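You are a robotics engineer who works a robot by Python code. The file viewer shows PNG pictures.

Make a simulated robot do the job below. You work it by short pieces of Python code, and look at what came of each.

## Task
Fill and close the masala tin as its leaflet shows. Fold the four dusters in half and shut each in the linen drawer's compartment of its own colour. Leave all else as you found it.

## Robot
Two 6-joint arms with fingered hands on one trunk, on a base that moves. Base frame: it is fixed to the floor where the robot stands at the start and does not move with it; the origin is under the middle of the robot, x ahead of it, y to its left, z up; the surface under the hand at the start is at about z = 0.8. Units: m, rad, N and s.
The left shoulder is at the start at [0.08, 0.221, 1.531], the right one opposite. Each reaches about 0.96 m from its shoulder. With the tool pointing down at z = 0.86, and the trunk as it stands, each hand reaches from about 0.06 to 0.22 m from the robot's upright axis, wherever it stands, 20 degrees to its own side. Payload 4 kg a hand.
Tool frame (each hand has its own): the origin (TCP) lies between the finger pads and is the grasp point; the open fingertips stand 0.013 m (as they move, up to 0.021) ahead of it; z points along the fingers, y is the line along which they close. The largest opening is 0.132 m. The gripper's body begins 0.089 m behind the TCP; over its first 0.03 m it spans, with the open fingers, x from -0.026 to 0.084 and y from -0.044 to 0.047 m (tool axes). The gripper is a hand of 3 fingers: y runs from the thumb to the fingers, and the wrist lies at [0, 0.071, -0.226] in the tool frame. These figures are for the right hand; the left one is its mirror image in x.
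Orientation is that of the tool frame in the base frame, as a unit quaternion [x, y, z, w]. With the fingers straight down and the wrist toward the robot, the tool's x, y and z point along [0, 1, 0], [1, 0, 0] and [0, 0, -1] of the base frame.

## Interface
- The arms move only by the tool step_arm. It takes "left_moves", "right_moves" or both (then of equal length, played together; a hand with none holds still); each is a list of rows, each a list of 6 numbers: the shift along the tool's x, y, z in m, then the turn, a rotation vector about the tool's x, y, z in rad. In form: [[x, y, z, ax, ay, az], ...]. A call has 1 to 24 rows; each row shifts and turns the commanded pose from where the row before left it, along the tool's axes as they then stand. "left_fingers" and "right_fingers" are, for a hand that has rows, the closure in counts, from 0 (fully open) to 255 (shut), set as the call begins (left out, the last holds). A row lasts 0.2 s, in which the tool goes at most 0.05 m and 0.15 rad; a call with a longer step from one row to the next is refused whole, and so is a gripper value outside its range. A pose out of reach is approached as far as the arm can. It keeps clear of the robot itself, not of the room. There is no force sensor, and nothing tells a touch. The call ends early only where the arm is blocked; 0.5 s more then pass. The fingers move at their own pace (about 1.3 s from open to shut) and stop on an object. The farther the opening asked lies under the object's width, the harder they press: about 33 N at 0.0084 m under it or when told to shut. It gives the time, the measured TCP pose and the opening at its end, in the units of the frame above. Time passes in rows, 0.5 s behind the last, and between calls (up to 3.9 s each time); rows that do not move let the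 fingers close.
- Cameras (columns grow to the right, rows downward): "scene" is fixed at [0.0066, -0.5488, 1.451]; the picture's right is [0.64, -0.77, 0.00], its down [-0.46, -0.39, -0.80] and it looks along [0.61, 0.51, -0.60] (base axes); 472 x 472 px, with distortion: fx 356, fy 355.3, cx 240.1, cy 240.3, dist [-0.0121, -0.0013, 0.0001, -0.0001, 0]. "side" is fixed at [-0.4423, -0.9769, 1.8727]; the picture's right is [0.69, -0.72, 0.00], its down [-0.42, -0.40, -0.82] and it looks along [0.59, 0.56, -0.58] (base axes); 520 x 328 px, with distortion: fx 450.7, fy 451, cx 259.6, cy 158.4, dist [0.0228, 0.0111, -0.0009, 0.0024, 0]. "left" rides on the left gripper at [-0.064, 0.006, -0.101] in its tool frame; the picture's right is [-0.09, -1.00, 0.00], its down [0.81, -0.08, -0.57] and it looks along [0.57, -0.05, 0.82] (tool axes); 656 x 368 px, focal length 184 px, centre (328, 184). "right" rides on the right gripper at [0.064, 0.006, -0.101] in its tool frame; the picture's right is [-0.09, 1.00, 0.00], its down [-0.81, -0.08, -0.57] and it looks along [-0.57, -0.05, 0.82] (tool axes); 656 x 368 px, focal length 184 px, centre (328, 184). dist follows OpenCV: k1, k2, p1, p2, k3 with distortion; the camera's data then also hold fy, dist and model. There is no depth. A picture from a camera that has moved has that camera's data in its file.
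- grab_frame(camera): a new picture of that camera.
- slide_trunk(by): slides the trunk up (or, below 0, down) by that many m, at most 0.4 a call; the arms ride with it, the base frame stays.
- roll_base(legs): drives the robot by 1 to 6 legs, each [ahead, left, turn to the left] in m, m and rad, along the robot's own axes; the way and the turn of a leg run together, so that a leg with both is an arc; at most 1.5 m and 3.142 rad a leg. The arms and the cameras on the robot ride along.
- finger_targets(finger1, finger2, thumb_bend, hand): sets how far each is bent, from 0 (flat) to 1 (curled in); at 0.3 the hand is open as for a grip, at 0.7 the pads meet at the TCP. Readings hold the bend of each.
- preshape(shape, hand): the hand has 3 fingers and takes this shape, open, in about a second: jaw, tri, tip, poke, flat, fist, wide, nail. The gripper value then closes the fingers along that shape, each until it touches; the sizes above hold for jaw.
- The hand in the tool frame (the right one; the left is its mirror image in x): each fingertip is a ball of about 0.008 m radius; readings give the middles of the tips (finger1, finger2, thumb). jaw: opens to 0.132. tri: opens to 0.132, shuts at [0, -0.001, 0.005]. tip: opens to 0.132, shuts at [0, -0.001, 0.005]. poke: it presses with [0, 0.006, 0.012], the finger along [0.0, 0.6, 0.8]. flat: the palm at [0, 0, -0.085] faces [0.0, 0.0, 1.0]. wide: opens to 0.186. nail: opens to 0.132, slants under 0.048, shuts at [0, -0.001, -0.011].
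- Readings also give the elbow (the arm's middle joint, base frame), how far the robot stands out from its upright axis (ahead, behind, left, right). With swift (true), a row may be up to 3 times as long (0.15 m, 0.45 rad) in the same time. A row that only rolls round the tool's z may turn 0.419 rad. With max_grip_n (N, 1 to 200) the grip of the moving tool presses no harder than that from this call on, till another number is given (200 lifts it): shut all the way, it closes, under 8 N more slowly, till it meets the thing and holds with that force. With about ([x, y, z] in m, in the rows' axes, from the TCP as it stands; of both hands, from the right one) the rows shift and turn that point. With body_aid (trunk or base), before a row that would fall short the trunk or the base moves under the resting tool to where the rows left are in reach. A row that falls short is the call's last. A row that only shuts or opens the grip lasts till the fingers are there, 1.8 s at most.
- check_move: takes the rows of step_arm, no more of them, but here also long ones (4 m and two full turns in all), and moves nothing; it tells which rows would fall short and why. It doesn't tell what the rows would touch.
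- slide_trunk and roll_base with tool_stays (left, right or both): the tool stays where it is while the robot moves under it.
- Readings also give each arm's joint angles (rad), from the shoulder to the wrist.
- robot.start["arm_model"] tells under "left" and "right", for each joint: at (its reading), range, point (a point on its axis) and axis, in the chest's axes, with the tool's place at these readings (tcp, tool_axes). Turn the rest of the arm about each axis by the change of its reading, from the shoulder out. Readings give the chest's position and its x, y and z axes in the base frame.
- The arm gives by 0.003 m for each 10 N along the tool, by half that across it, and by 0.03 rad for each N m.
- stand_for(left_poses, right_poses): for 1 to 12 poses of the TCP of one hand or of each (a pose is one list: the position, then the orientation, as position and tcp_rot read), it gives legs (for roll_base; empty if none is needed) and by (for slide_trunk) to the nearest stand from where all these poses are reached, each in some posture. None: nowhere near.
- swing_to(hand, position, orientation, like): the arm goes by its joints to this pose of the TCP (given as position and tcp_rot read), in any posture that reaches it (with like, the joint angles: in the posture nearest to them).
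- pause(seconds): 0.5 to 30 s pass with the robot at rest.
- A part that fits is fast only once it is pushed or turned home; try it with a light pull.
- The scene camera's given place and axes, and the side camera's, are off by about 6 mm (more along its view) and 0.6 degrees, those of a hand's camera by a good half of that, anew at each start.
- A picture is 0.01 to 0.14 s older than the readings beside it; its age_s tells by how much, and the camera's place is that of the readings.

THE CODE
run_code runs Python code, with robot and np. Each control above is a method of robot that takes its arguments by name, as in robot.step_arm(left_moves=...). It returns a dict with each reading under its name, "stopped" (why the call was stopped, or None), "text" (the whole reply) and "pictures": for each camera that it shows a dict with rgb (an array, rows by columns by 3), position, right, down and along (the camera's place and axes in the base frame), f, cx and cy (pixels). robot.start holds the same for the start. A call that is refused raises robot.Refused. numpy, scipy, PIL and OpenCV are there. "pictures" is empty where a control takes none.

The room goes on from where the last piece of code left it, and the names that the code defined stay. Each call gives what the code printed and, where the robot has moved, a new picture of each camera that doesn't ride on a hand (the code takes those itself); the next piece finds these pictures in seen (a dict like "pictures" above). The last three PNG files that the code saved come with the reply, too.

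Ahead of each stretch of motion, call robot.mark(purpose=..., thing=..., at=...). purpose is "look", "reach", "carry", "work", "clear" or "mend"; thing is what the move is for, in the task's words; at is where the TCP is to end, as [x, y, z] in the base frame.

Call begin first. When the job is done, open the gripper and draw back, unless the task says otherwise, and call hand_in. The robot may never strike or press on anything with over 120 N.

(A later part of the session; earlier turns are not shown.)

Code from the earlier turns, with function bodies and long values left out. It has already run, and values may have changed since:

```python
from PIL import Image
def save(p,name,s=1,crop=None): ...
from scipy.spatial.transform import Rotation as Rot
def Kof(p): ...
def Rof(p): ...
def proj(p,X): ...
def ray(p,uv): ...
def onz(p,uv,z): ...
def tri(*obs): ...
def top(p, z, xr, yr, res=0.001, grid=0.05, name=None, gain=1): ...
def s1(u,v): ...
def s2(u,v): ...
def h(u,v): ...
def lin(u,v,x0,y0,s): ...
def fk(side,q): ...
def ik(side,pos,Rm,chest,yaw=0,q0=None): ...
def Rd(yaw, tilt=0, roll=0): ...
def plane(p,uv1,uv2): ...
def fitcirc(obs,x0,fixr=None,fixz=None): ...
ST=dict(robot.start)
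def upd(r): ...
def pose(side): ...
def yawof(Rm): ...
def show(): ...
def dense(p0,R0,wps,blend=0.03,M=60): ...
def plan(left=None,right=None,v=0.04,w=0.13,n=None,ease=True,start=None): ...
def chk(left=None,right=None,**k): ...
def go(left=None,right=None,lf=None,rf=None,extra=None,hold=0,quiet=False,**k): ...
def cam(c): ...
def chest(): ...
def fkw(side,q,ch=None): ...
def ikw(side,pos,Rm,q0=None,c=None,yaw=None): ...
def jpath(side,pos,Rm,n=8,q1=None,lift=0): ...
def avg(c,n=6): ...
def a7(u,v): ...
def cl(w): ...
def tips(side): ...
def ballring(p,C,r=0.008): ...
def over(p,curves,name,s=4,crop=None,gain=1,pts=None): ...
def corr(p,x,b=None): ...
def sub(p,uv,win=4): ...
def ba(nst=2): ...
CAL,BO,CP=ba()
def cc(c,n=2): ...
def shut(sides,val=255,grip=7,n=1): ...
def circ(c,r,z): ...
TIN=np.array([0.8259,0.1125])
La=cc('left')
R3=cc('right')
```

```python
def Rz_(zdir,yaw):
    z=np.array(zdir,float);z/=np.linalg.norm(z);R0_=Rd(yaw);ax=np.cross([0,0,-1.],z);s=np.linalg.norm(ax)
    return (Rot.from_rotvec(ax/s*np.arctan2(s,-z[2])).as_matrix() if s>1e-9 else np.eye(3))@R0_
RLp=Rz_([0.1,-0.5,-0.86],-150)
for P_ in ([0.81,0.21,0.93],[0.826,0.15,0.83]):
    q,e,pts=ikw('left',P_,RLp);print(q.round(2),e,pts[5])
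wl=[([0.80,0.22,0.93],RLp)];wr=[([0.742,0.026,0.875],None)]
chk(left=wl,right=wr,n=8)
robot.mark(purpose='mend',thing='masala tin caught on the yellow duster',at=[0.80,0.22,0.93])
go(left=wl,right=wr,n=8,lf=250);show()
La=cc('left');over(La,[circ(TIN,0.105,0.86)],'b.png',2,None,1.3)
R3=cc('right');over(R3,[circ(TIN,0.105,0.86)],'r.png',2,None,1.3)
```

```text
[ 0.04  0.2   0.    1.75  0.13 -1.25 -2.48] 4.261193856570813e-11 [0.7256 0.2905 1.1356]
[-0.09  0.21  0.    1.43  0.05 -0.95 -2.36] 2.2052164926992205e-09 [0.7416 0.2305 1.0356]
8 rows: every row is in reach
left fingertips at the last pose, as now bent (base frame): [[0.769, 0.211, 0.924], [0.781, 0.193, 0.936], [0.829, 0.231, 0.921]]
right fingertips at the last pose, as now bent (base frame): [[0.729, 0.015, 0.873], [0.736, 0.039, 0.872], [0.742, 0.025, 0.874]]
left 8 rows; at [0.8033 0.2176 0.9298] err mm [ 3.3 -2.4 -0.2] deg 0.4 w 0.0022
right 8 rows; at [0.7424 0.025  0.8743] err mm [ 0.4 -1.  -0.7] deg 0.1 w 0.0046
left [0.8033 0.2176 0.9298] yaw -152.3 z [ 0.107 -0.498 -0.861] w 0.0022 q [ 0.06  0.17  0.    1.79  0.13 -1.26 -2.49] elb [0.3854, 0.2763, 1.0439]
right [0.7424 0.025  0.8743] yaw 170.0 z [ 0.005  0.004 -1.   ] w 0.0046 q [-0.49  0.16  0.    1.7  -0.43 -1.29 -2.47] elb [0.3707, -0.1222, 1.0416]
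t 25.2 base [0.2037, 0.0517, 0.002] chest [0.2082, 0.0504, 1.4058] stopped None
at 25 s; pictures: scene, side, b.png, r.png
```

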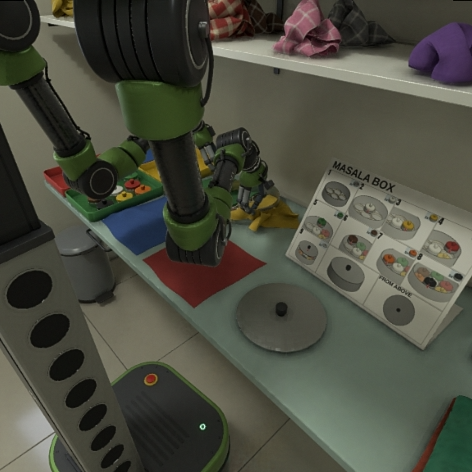

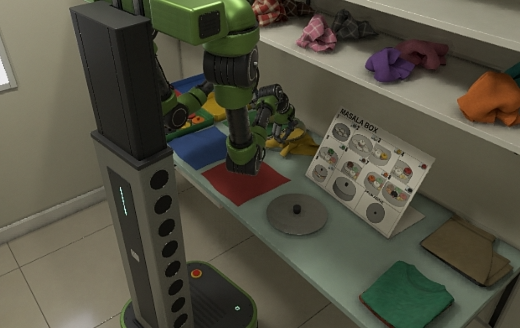

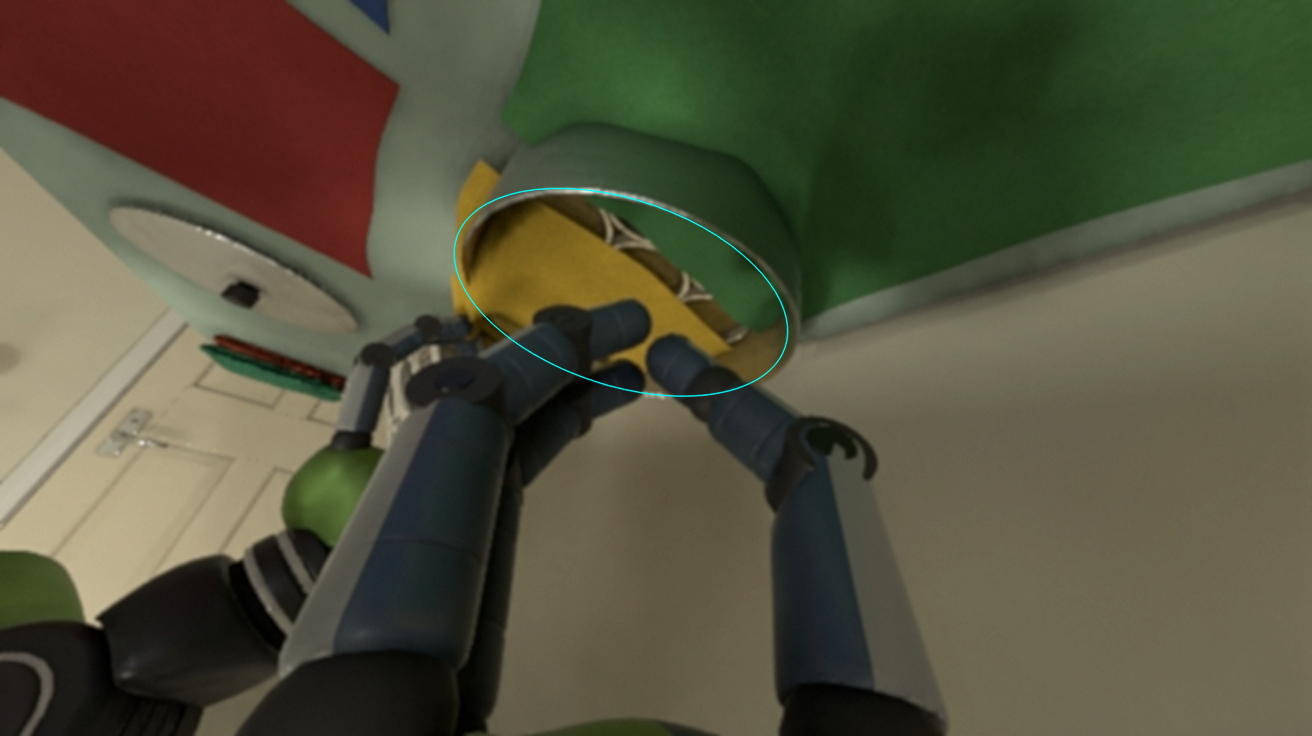

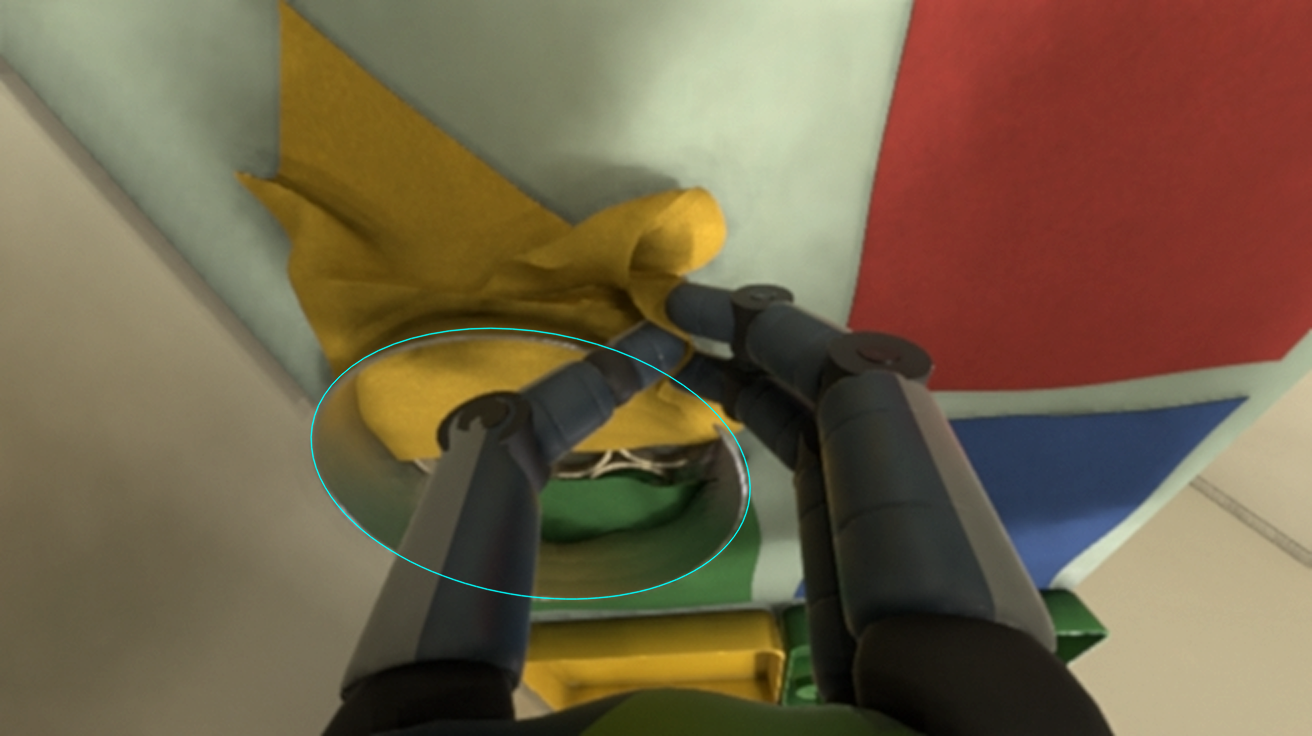

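```python
print(tri((La,np.array(h(623,232))),(R3,np.array(h(617,465)))))
print(tri((CP['R1'],np.array(a7(822,525))),(CP['L2'],np.array(lin(440,692,230,130,7))),(CP['R2'],np.array(h(590,545)))))
print(tri((CP['R1'],np.array(a7(605,685))),(CP['L2'],np.array(lin(615,815,230,130,7)))))
im1=top(La,0.817,(0.68,0.98),(-0.05,0.28),res=0.0005,gain=1.3);im2=top(R3,0.817,(0.68,0.98),(-0.05,0.28),res=0.0005,gain=1.3)
Image.fromarray(np.hstack([im1,im2])).save('t1.png')
print(ST['left_fingertips'],tips('left'))
```

```text
(array([0.7999, 0.1425, 0.8143]), [array([0.2, 0.3]), array([ 0.3, -0.1])])
(array([0.7918, 0.1358, 0.8167]), [array([0.5, 1.2]), array([-1.1, -0.7]), array([-1.3, -0.7])])
(array([0.8606, 0.1279, 0.8132]), [array([ 0. , -0.1]), array([0.1, 0.1])])
[[-0.0125, 0.0077, 0.005], [0.0125, 0.008, 0.0053], [-0.0003, -0.0073, 0.0028]] [[0.7912 0.2208 0.9206]
 [0.8028 0.2021 0.9325]
 [0.8098 0.2198 0.9261]]
at 25 s; pictures: t1.png
```

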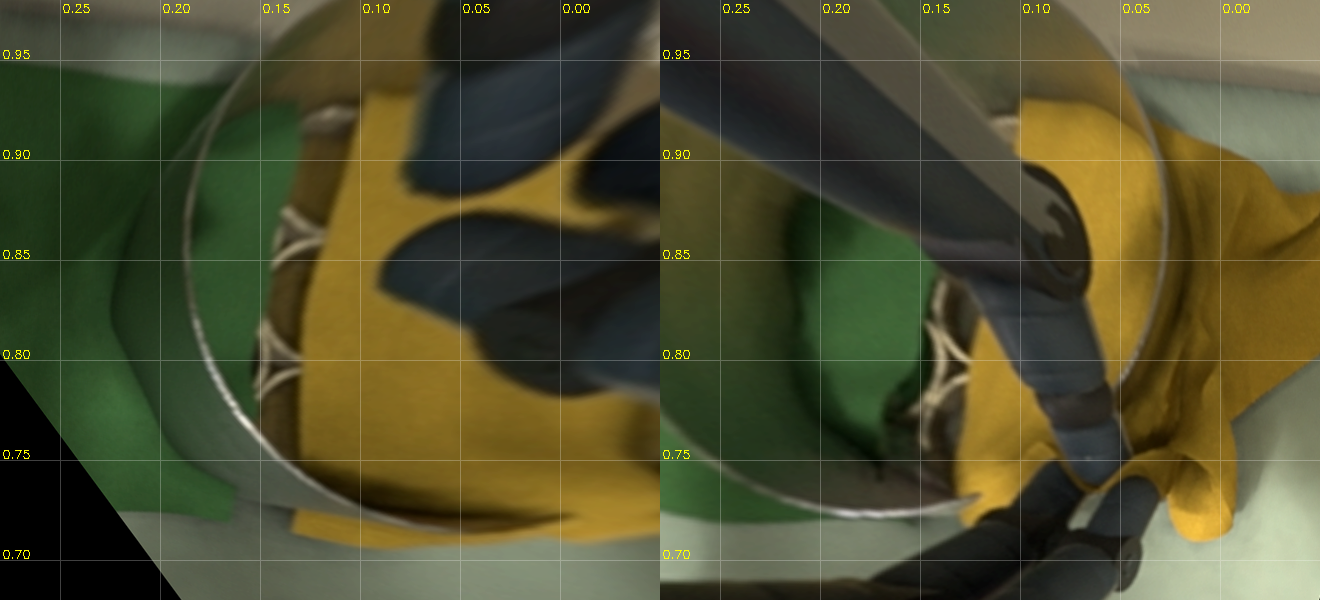

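```python
off=tips('left')[0]-pose('left')[0];print(off)
tgt=np.array([0.800,0.143,0.8205])-off
robot.mark(purpose='mend',thing='masala tin, held down',at=tgt.tolist())
go(left=[(tgt+[-0.002,0.02,0.05],None),(tgt+[0,0,0.008],None),(tgt-[0,0,0.005],None)],v=0.025);show()
print(tips('left'))
La=cc('left');over(La,[circ(TIN,0.105,0.86)],'b.png',2,None,1.3)
R3=cc('right');over(R3,[circ(TIN,0.105,0.86)],'r.png',2,None,1.3)
```

```text
[-0.0121  0.0032 -0.0092]
left 7 rows; at [0.8107 0.1394 0.8287] err mm [-1.4 -0.4  4. ] deg 0.2 w 0.0022
left [0.8107 0.1394 0.8287] yaw -152.4 z [ 0.109 -0.497 -0.861] w 0.0022 q [-0.12  0.16  0.    1.5   0.02 -0.95 -2.33] elb [0.3795, 0.2581, 1.0406]
right [0.742  0.0245 0.8747] yaw 170.0 z [ 0.005  0.004 -1.   ] w 0.0046 q [-0.49  0.16  0.    1.7  -0.43 -1.29 -2.47] elb [0.3716, -0.1242, 1.0424]
t 27.0 base [0.2037, 0.0517, 0.002] chest [0.2076, 0.0499, 1.4059] stopped None
[[0.7982 0.1415 0.8198]
 [0.8091 0.124  0.8314]
 [0.8199 0.1413 0.8237]]
at 27 s; pictures: scene, side, b.png, r.png
```

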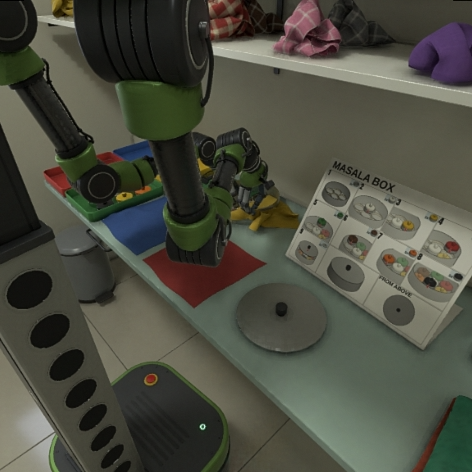

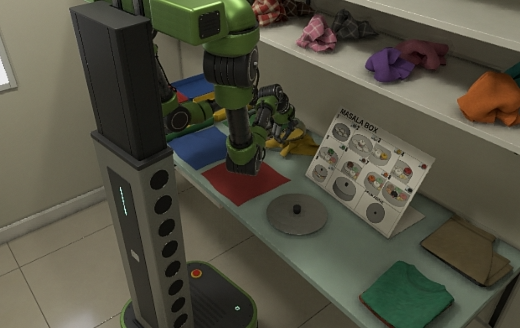

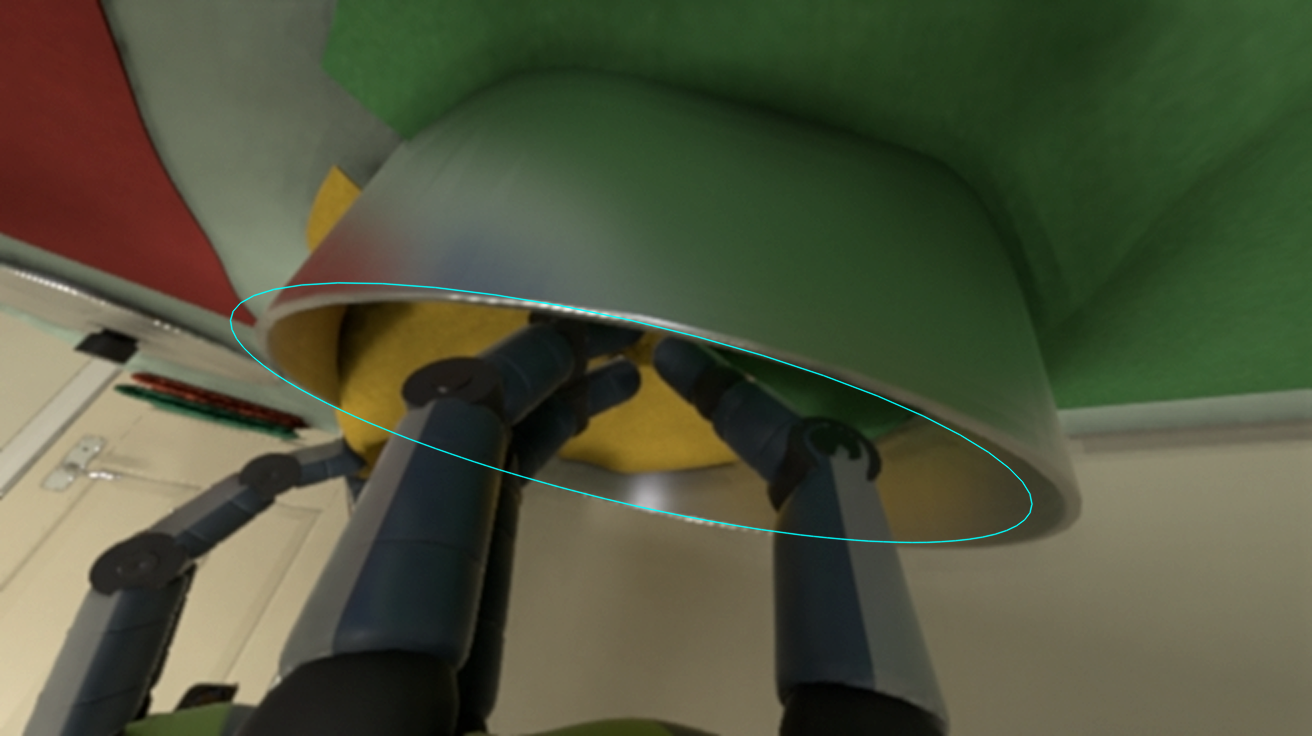

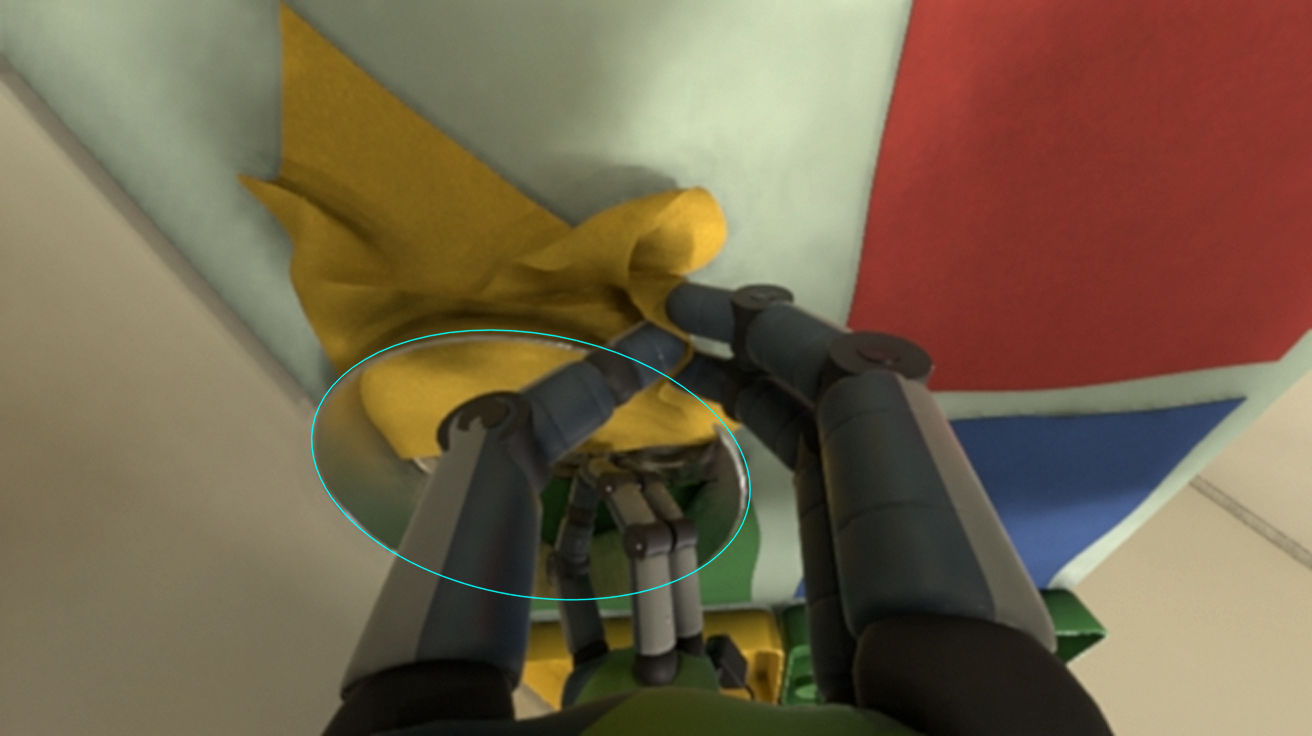

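```python
robot.mark(purpose='carry',thing='yellow duster, out of the masala tin',at=[0.745,0.022,0.92])
go(right=[([0.745,0.022,0.92],None)],v=0.008);show()
La=cc('left');over(La,[circ(TIN,0.105,0.86)],'b.png',2,None,1.3)
R3=cc('right');over(R3,[circ(TIN,0.105,0.86)],'r.png',2,None,1.3)
save(cam('scene'),'s.png',6,(180,120,330,270))
```

```text
right 8 rows; at [0.7446 0.0222 0.9186] err mm [-0.4  0.2 -1.4] deg 0.0 w 0.0043
left [0.8119 0.139  0.828 ] yaw -152.4 z [ 0.109 -0.501 -0.858] w 0.0023 q [-0.12  0.16  0.    1.5   0.02 -0.94 -2.33] elb [0.3795, 0.2581, 1.0406]
right [0.7446 0.0222 0.9186] yaw 170.0 z [ 0.005  0.004 -1.   ] w 0.0043 q [-0.48  0.19  0.    1.78 -0.41 -1.4  -2.53] elb [0.3796, -0.121, 1.0464]
t 29.0 base [0.2037, 0.0517, 0.002] chest [0.2076, 0.0497, 1.4059] stopped None
at 30 s; pictures: scene, side, b.png, r.png, s.png
```

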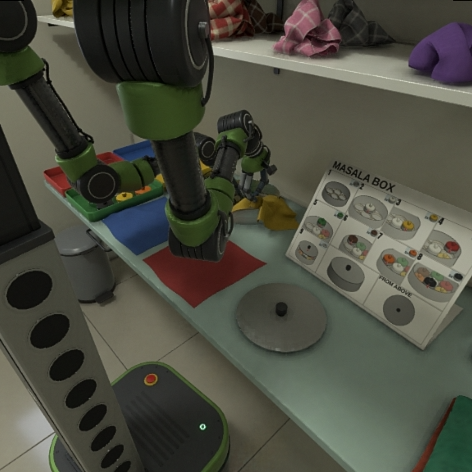

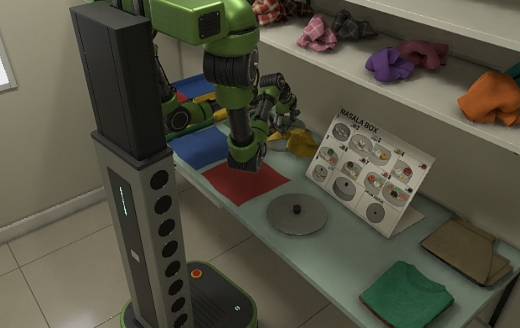

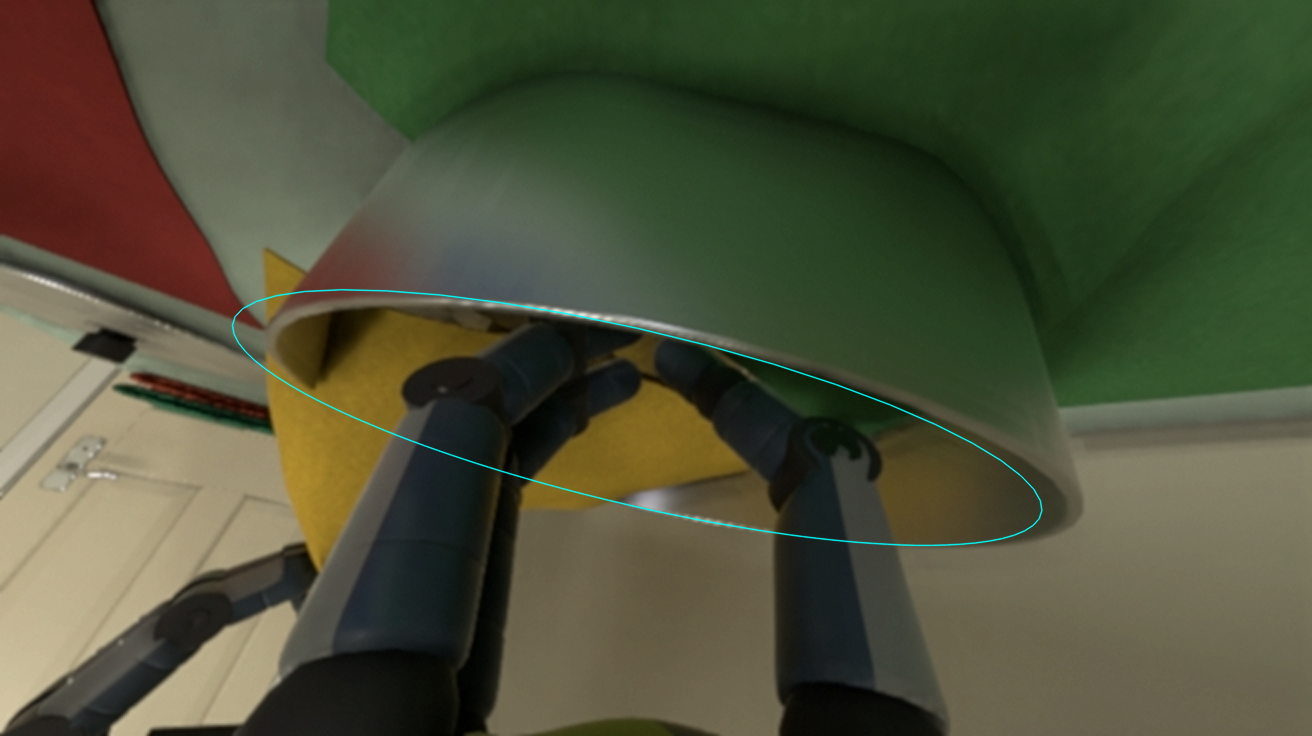

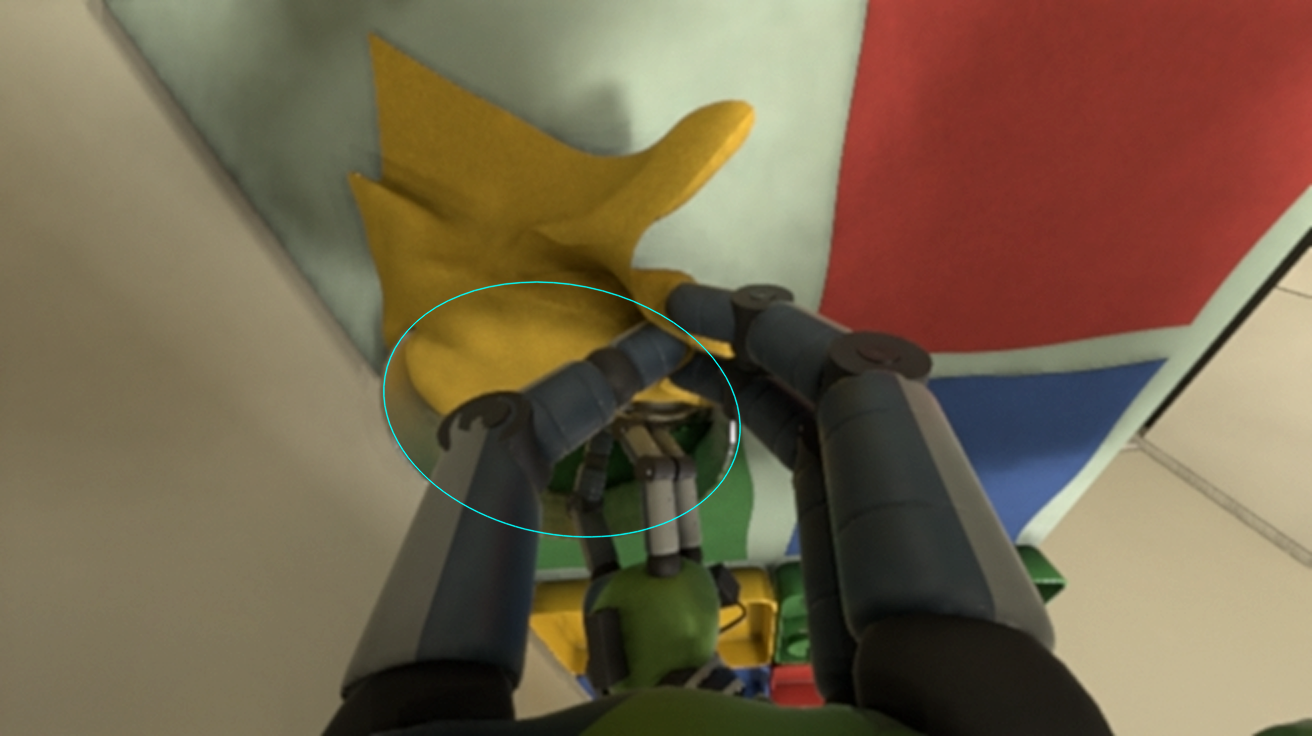

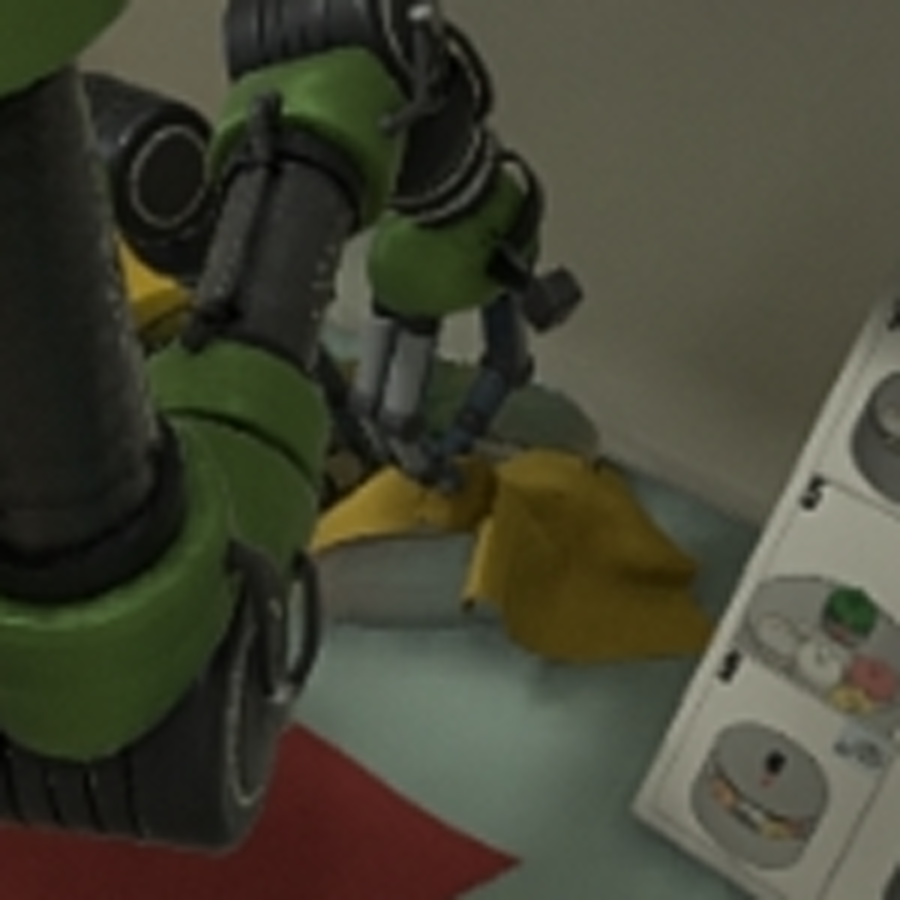

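```python
def Rt(yaw,t,hd=None):
    hd=np.radians(yaw+180 if hd is None else hd);t=np.radians(t)
    return Rz_([np.sin(t)*np.cos(hd),np.sin(t)*np.sin(hd),-np.cos(t)],yaw)
wr=[([0.785,0.025,1.0],Rt(160,20,10))]
q=None
for p_,R_ in wr+[([0.81,0.03,1.09],Rt(150,42,12))]:
    q,e,pts=ikw('right',p_,R_,q);print(q.round(2),round(e,4),pts[5])
chk(right=wr,v=0.01)
robot.mark(purpose='carry',thing='yellow duster, out of the masala tin',at=[0.785,0.025,1.0])
go(right=wr,v=0.01);show()
La=cc('left');over(La,[circ(TIN,0.105,0.86)],'b.png',2,None,1.3)
R3=cc('right');over(R3,[circ(TIN,0.105,0.86)],'r.png',2,None,1.3)
save(cam('scene'),'s.png',6,(180,100,330,270))
```

```text
[-0.52  0.18  0.    1.93 -0.63 -1.31 -2.3 ] 0.0 [0.6462 0.0365 1.1911]
[-0.56  0.16  0.    2.07 -0.86 -1.19 -1.99] 0.0 [0.6143 0.0368 1.2226]
11 rows: every row is in reach
right fingertips at the last pose, as now bent (base frame): [[0.772, 0.018, 0.994], [0.782, 0.04, 0.997], [0.785, 0.026, 1.0]]
right 11 rows; at [0.7855 0.0262 1.0017] err mm [0.5 1.2 1.7] deg 0.1 w 0.0035
left [0.8117 0.1388 0.8295] yaw -152.2 z [ 0.11  -0.501 -0.858] w 0.0043 q [-0.12  0.16  0.    1.5   0.02 -0.95 -2.32] elb [0.3792, 0.2594, 1.0423]
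right [0.7855 0.0262 1.0017] yaw 158.5 z [ 0.337  0.061 -0.939] w 0.0035 q [-0.52  0.18  0.    1.95 -0.63 -1.32 -2.31] elb [0.3758, -0.1176, 1.0435]
t 32.5 base [0.2037, 0.0517, 0.002] chest [0.2069, 0.0485, 1.4049] stopped None
at 34 s; pictures: scene, side, b.png, r.png, s.png
```

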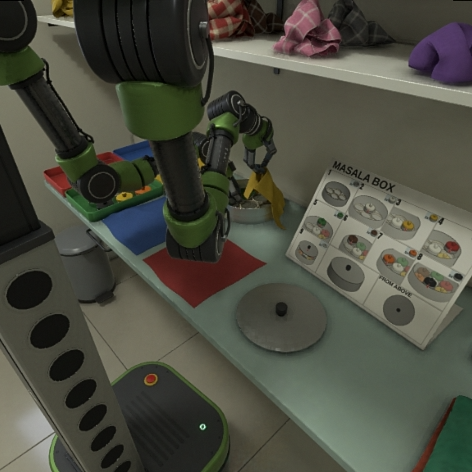

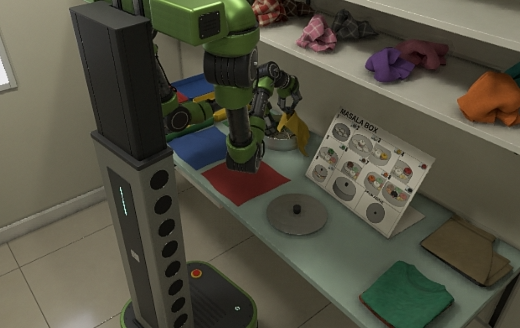

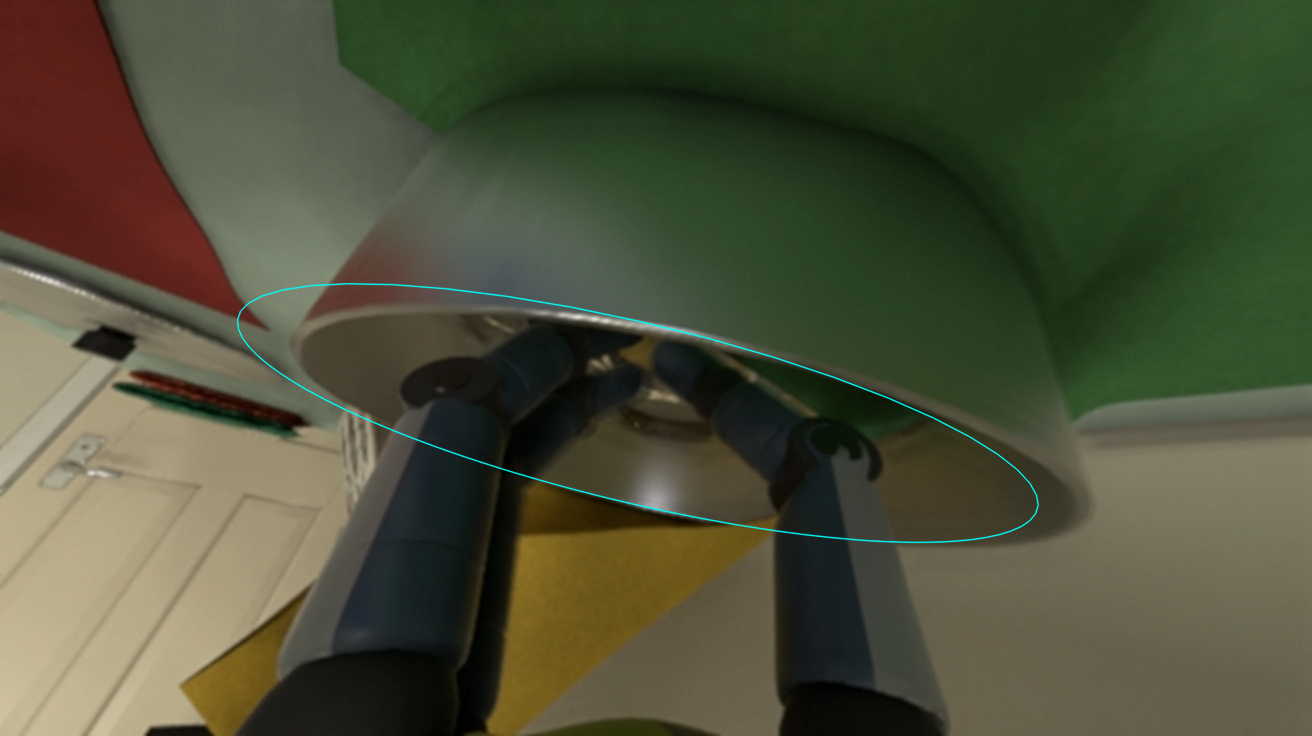

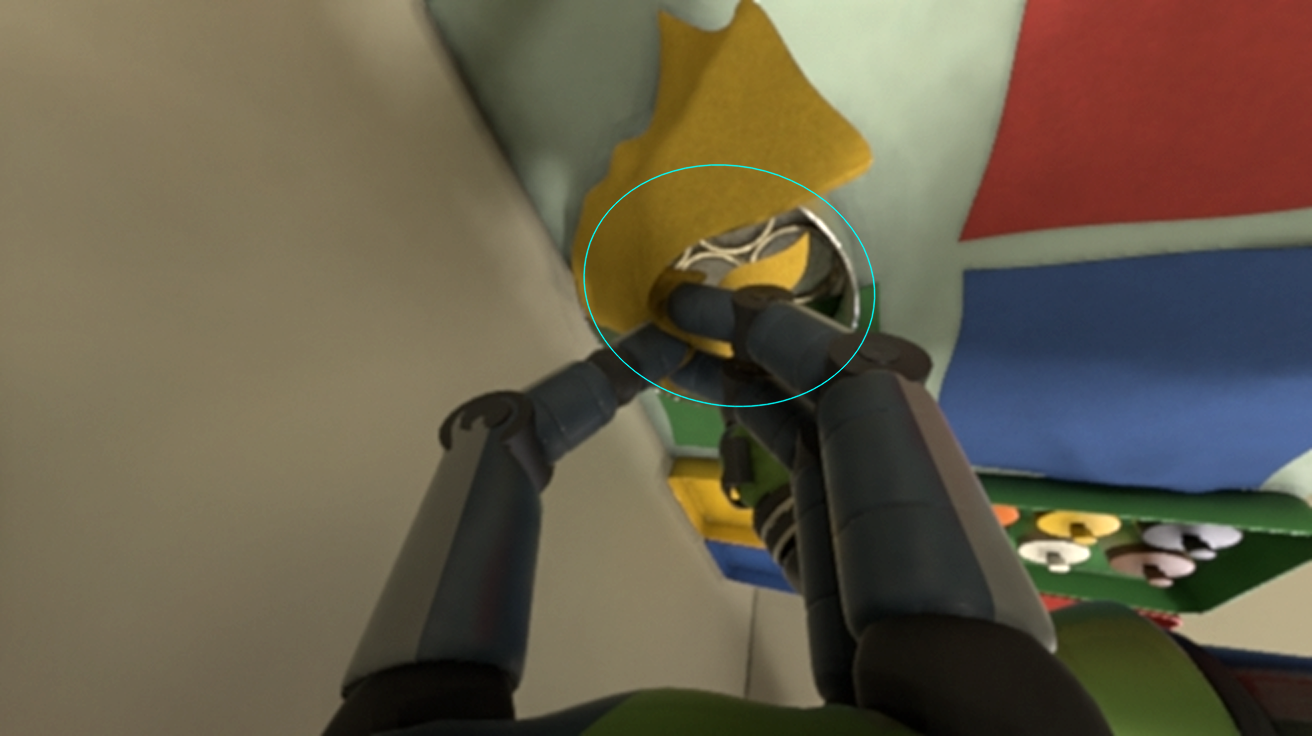

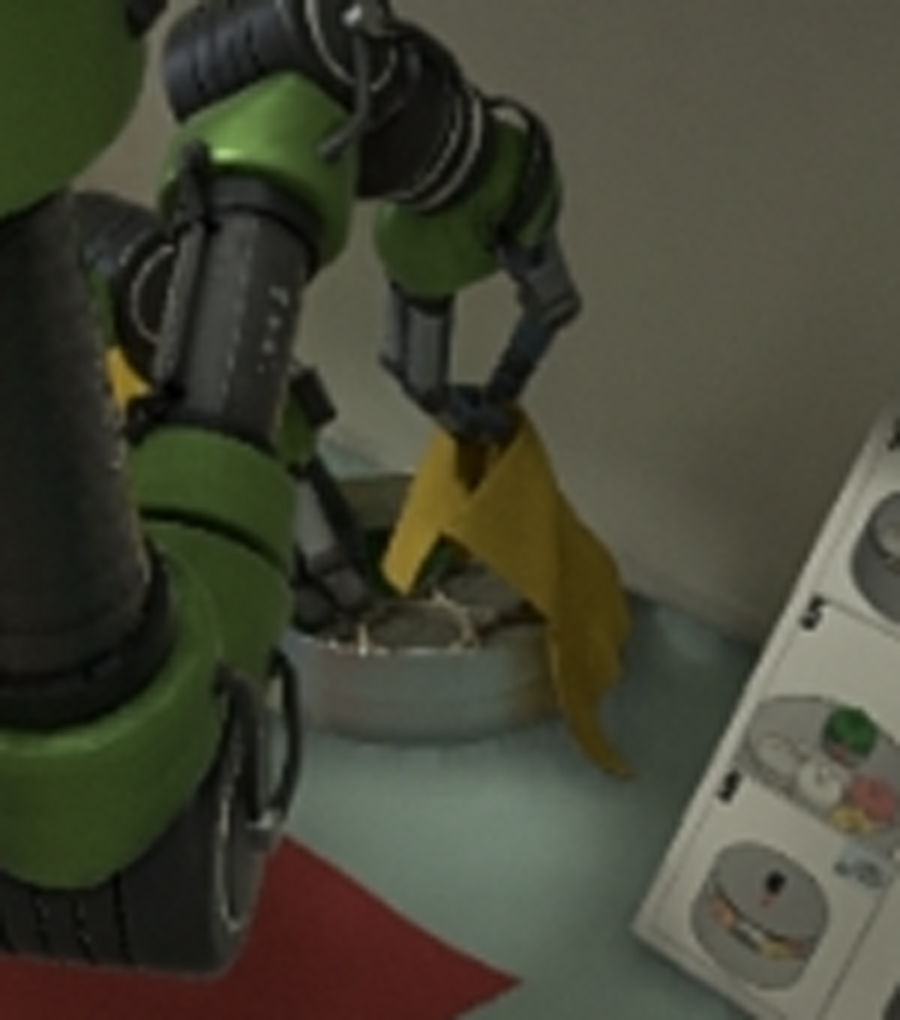

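```python
print('tshirt',onz(CP['D'],[lin(1195,785,0,0,3),lin(1080,890,0,0,3)],0.83),onz(CP['S'],[(458,397),(416,470)],0.83))
print('lid',fitcirc([(CP['R0'],[h(494,470),h(600,408),h(711,485),h(605,548),h(530,425),h(680,437)]),(CP['S'],[(236,316),(281,283),(327,320),(285,352)])],np.array([0.5,-0.25,0.81,0.105])))
def shelfclr(P):
    P=np.atleast_2d(P);dx=np.maximum((0.637+0.119*P[:,1]-P[:,0])*0.993,0);dz=np.maximum(1.298-P[:,2],0);return np.hypot(dx,dz).min()
def sim(left=None,right=None,every=2,c=None,yaw=None,start=None,q0=None,**k):
    rows,poses=plan(left,right,start=start,**k);A={}
    for s,(Pn,Qn) in poses.items():
        q=None if q0 is None else q0[s];A[s]=[]
        for i in range(len(Pn)):
            q,e,pts=ikw(s,Pn[i],Qn[i],q,c,yaw);ch=np.vstack([np.linspace(pts[1],pts[3],6),np.linspace(pts[3],pts[4],3),np.linspace(pts[4],pts[5],6),np.linspace(pts[5],Pn[i]-0.11*Qn[i][:,2],4)]);A[s].append((ch,Pn[i]))
            if i%every==0 or i==len(Pn)-1 or e>1e-3: print(s[0],i,Pn[i].round(3),'q',np.delete(q,2).round(2),'e %.3f'%e,'wr',pts[5].round(2),'el',pts[3].round(2),'shelf %.3f'%shelfclr(ch))
    if len(A)==2: print('arm-arm',np.round([np.linalg.norm(a[0][:,None]-b[0][None],axis=2).min() for a,b in zip(A['left'],A['right'])],2))
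wr=[([0.79,0.01,1.075],Rt(152,40)),([0.64,-0.08,1.09],Rt(120,40)),([0.54,-0.34,1.09],Rt(92,35)),([0.495,-0.41,1.04],Rt(84,30)),([0.48,-0.51,0.93],Rt(84,20)),([0.465,-0.62,0.825],Rt(84,10))]
sim(right=wr)
```

```text
tshirt [[ 0.524  -0.6287  0.83  ]
 [ 0.3353 -0.6174  0.83  ]] [[ 0.5278 -0.63    0.83  ]
 [ 0.3542 -0.6122  0.83  ]]
lid (array([ 0.5004, -0.2535,  0.8071,  0.1062]), array([ 0.4, -1.1,  0.1, -0.1,  0.5,  0.8, -0.5, -0.2, -0.3,  0. ]))
r 0 [0.786 0.026 1.002] q [-0.52  0.19  1.93 -0.63 -1.31 -2.3 ] e 0.000 wr [0.65 0.04 1.19] el [ 0.38 -0.12  1.04] shelf 0.105
r 2 [0.787 0.02  1.03 ] q [-0.6   0.2   1.94 -0.86 -1.34 -2.27] e 0.000 wr [0.63 0.06 1.2 ] el [ 0.38 -0.11  1.05] shelf 0.098
r 4 [0.79  0.011 1.07 ] q [-0.69  0.23  1.92 -1.17 -1.35 -2.22] e 0.000 wr [0.62 0.1  1.2 ] el [ 0.38 -0.1   1.05] shelf 0.101
r 6 [ 0.733 -0.024  1.081] q [-0.75  0.18  2.   -1.36 -1.58 -2.19] e 0.000 wr [0.58 0.1  1.21] el [ 0.36 -0.1   1.04] shelf 0.109
r 8 [ 0.666 -0.064  1.087] q [-0.79  0.13  2.09 -1.53 -1.81 -2.2 ] e 0.000 wr [0.55 0.1  1.21] el [ 0.34 -0.11  1.04] shelf 0.119
r 10 [ 0.623 -0.124  1.09 ] q [-0.73  0.04  2.21 -1.61 -1.91 -2.24] e 0.000 wr [0.54 0.05 1.22] el [ 0.32 -0.14  1.03] shelf 0.123
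r 12 [ 0.595 -0.197  1.09 ] q [-0.57 -0.05  2.34 -1.58 -1.91 -2.26] e 0.000 wr [ 0.54 -0.01  1.23] el [ 0.3  -0.16  1.03] shelf 0.120
r 14 [ 0.567 -0.269  1.09 ] q [-0.35 -0.13  2.44 -1.51 -1.87 -2.27] e 0.000 wr [ 0.53 -0.08  1.23] el [ 0.27 -0.18  1.03] shelf 0.114
r 16 [ 0.539 -0.342  1.089] q [-0.07 -0.17  2.49 -1.41 -1.78 -2.29] e 0.000 wr [ 0.53 -0.15  1.23] el [ 0.26 -0.18  1.03] shelf 0.107
r 18 [ 0.503 -0.398  1.049] q [ 0.21 -0.26  2.47 -1.23 -1.67 -2.21] e 0.000 wr [ 0.52 -0.22  1.21] el [ 0.23 -0.16  1.03] shelf 0.131
r 20 [ 0.489 -0.451  0.995] q [ 0.48 -0.28  2.36 -1.03 -1.48 -2.19] e 0.000 wr [ 0.51 -0.29  1.17] el [ 0.22 -0.14  1.03] shelf 0.162
r 22 [ 0.481 -0.503  0.938] q [ 0.72 -0.24  2.19 -0.84 -1.29 -2.23] e 0.000 wr [ 0.5  -0.36  1.12] el [ 0.25 -0.14  1.03] shelf 0.199
r 24 [ 0.473 -0.558  0.884] q [ 0.9  -0.14  1.97 -0.69 -1.14 -2.31] e 0.000 wr [ 0.49 -0.43  1.08] el [ 0.28 -0.16  1.03] shelf 0.237
r 26 [ 0.467 -0.609  0.836] q [ 1.03 -0.01  1.74 -0.58 -1.03 -2.37] e 0.000 wr [ 0.48 -0.5   1.04] el [ 0.3  -0.2   1.03] shelf 0.273
r 27 [ 0.465 -0.62   0.825] q [ 1.06  0.02  1.68 -0.56 -1.   -2.39] e 0.000 wr [ 0.48 -0.51  1.03] el [ 0.31 -0.21  1.03] shelf 0.281
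at 34 s; pictures: none, as the robot has not moved
```

```python
robot.mark(purpose='carry',thing='yellow duster, out of the masala tin',at=[0.775,0.005,1.08])
go(right=[([0.775,0.005,1.08],Rt(150,40))],v=0.015,w=0.08);show()
La=cc('left');over(La,[circ(TIN,0.105,0.86)],'b.png',2,None,1.3)
R3=cc('right');over(R3,[circ(TIN,0.105,0.86)],'r.png',2,None,1.3)
save(cam('scene'),'s.png',6,(180,100,330,270))
```

```text
right 8 rows; at [0.774  0.0062 1.0802] err mm [-1.   1.2  0.2] deg 0.1 w 0.0033
left [0.81   0.1403 0.8287] yaw -152.4 z [ 0.108 -0.499 -0.86 ] w 0.0021 q [-0.12  0.16  0.    1.5   0.02 -0.95 -2.33] elb [0.3788, 0.2566, 1.0415]
right [0.774  0.0062 1.0802] yaw 150.1 z [ 0.556 -0.324 -0.766] w 0.0033 q [-0.72  0.21  0.    1.96 -1.24 -1.41 -2.22] elb [0.3697, -0.0974, 1.0477]
t 36.2 base [0.2036, 0.0517, 0.002] chest [0.2059, 0.0486, 1.4052] stopped None
at 38 s; pictures: scene, side, b.png, r.png, s.png
```

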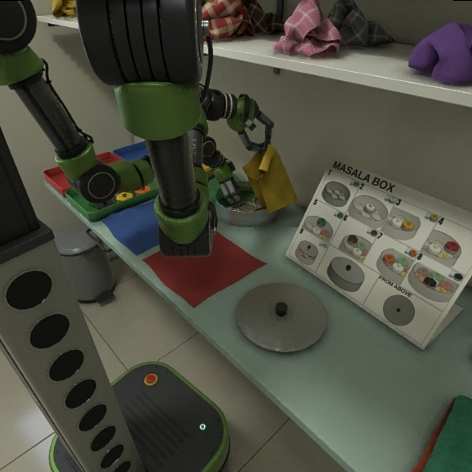

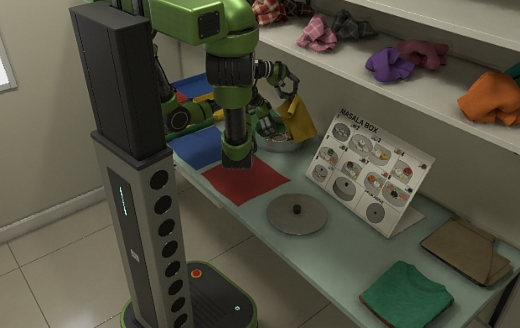

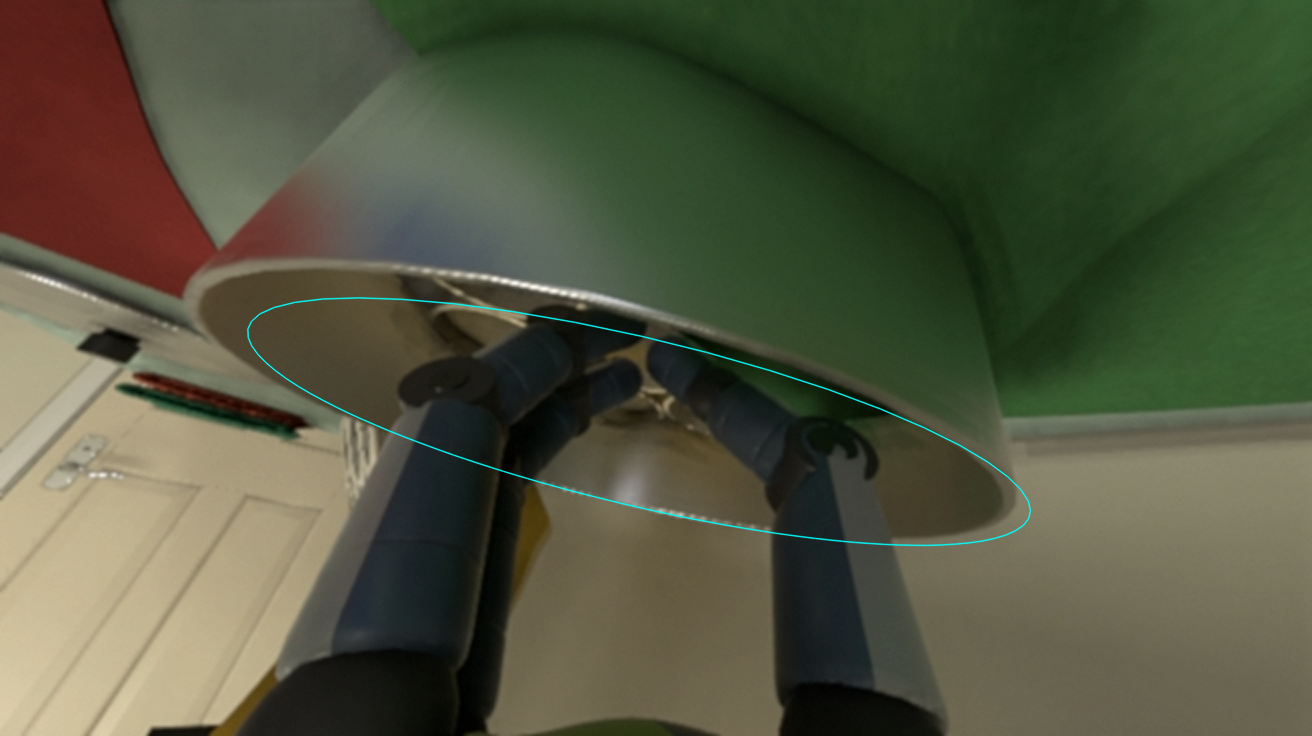

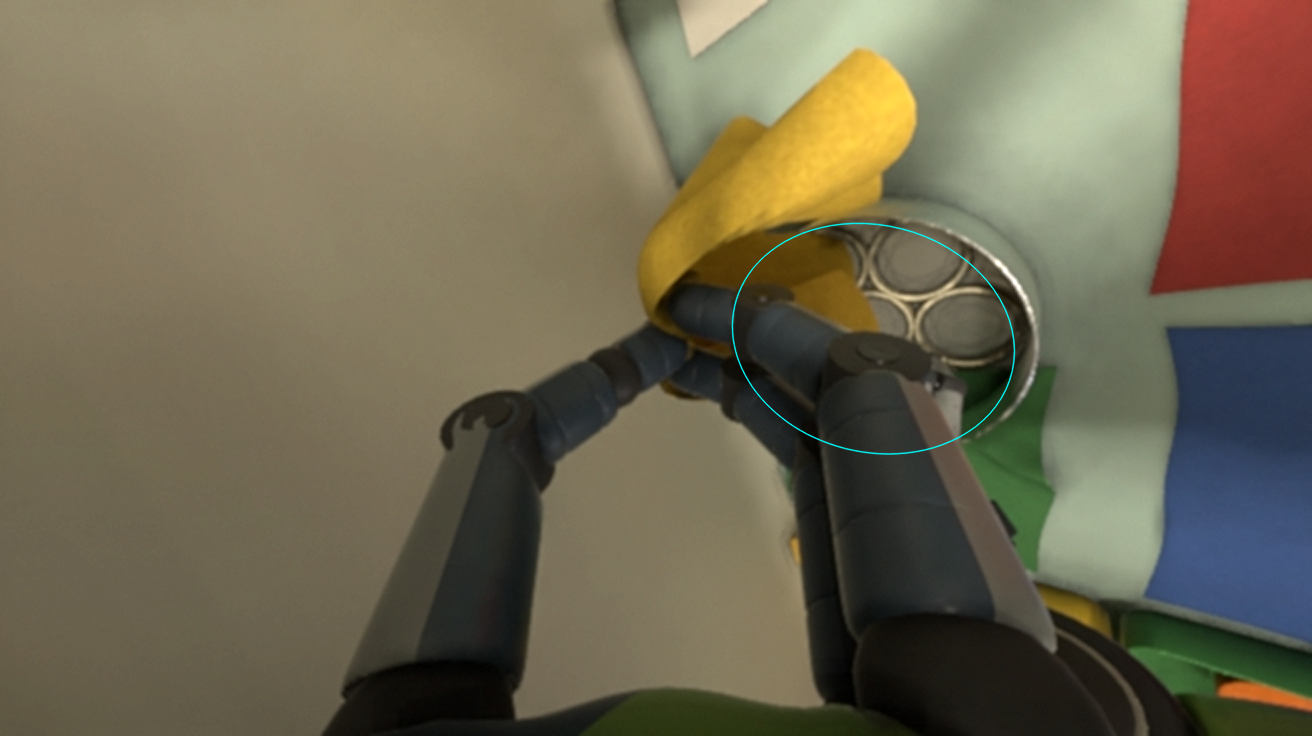

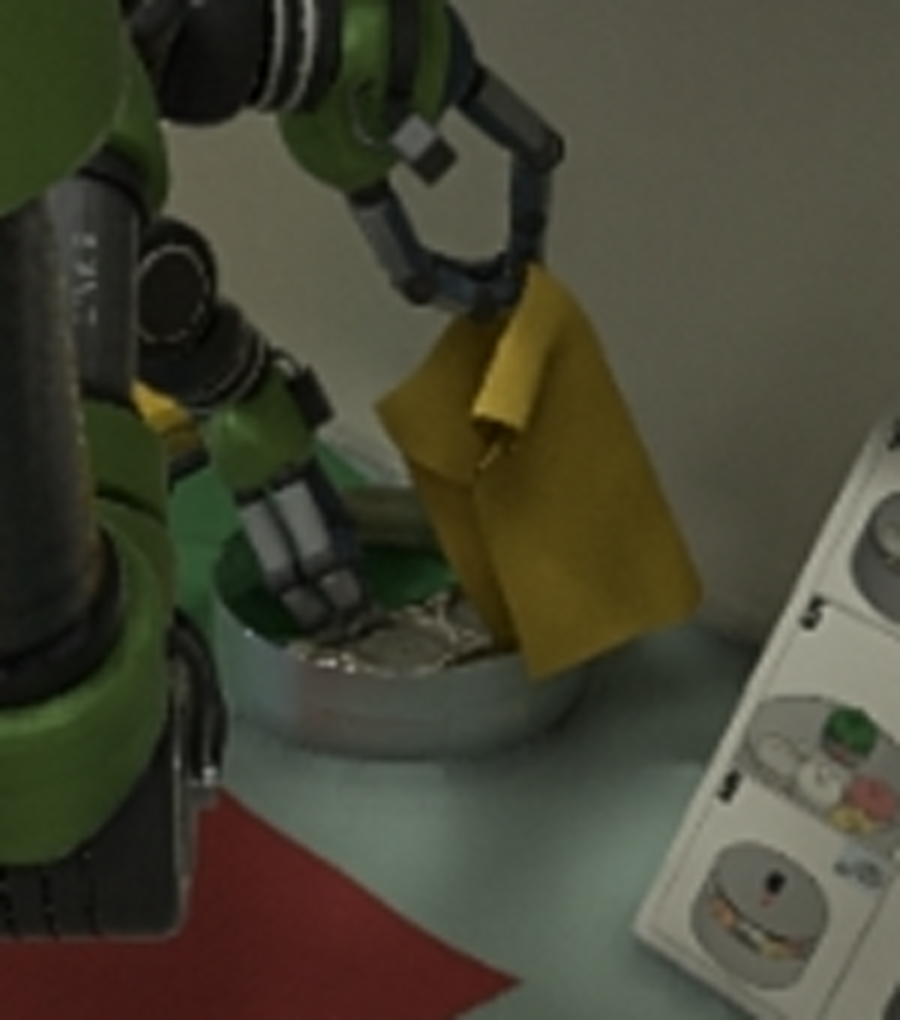

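```python
wr=[([0.72,-0.015,1.115],Rt(140,44)),([0.62,-0.08,1.11],Rt(120,40))]
sim(right=wr,every=3)
robot.mark(purpose='carry',thing='yellow duster',at=[0.62,-0.08,1.11])
go(right=wr,v=0.025)
R3=cc('right');over(R3,[circ(TIN,0.105,0.86)],'r.png',2,None,1.3)
save(cam('scene'),'s.png',5,(160,100,350,290))
```

```text
r 0 [0.774 0.006 1.08 ] q [-0.72  0.22  1.94 -1.24 -1.41 -2.22] e 0.000 wr [0.6  0.11 1.21] el [ 0.37 -0.09  1.05] shelf 0.102
r 3 [ 0.709 -0.022  1.114] q [-0.81  0.19  2.06 -1.47 -1.63 -2.25] e 0.000 wr [0.56 0.12 1.23] el [ 0.36 -0.1   1.04] shelf 0.095
r 6 [ 0.631 -0.073  1.111] q [-0.84  0.12  2.18 -1.63 -1.89 -2.28] e 0.000 wr [0.52 0.1  1.24] el [ 0.34 -0.11  1.04] shelf 0.112
r 7 [ 0.62 -0.08  1.11] q [-0.84  0.11  2.2  -1.65 -1.92 -2.29] e 0.000 wr [0.52 0.09 1.24] el [ 0.33 -0.12  1.04] shelf 0.115
right 9 rows; at [ 0.6199 -0.0812  1.1114] err mm [-0.1 -1.2  1.4] deg 0.2 w 0.0032
at 43 s; pictures: scene, side, r.png, s.png
```

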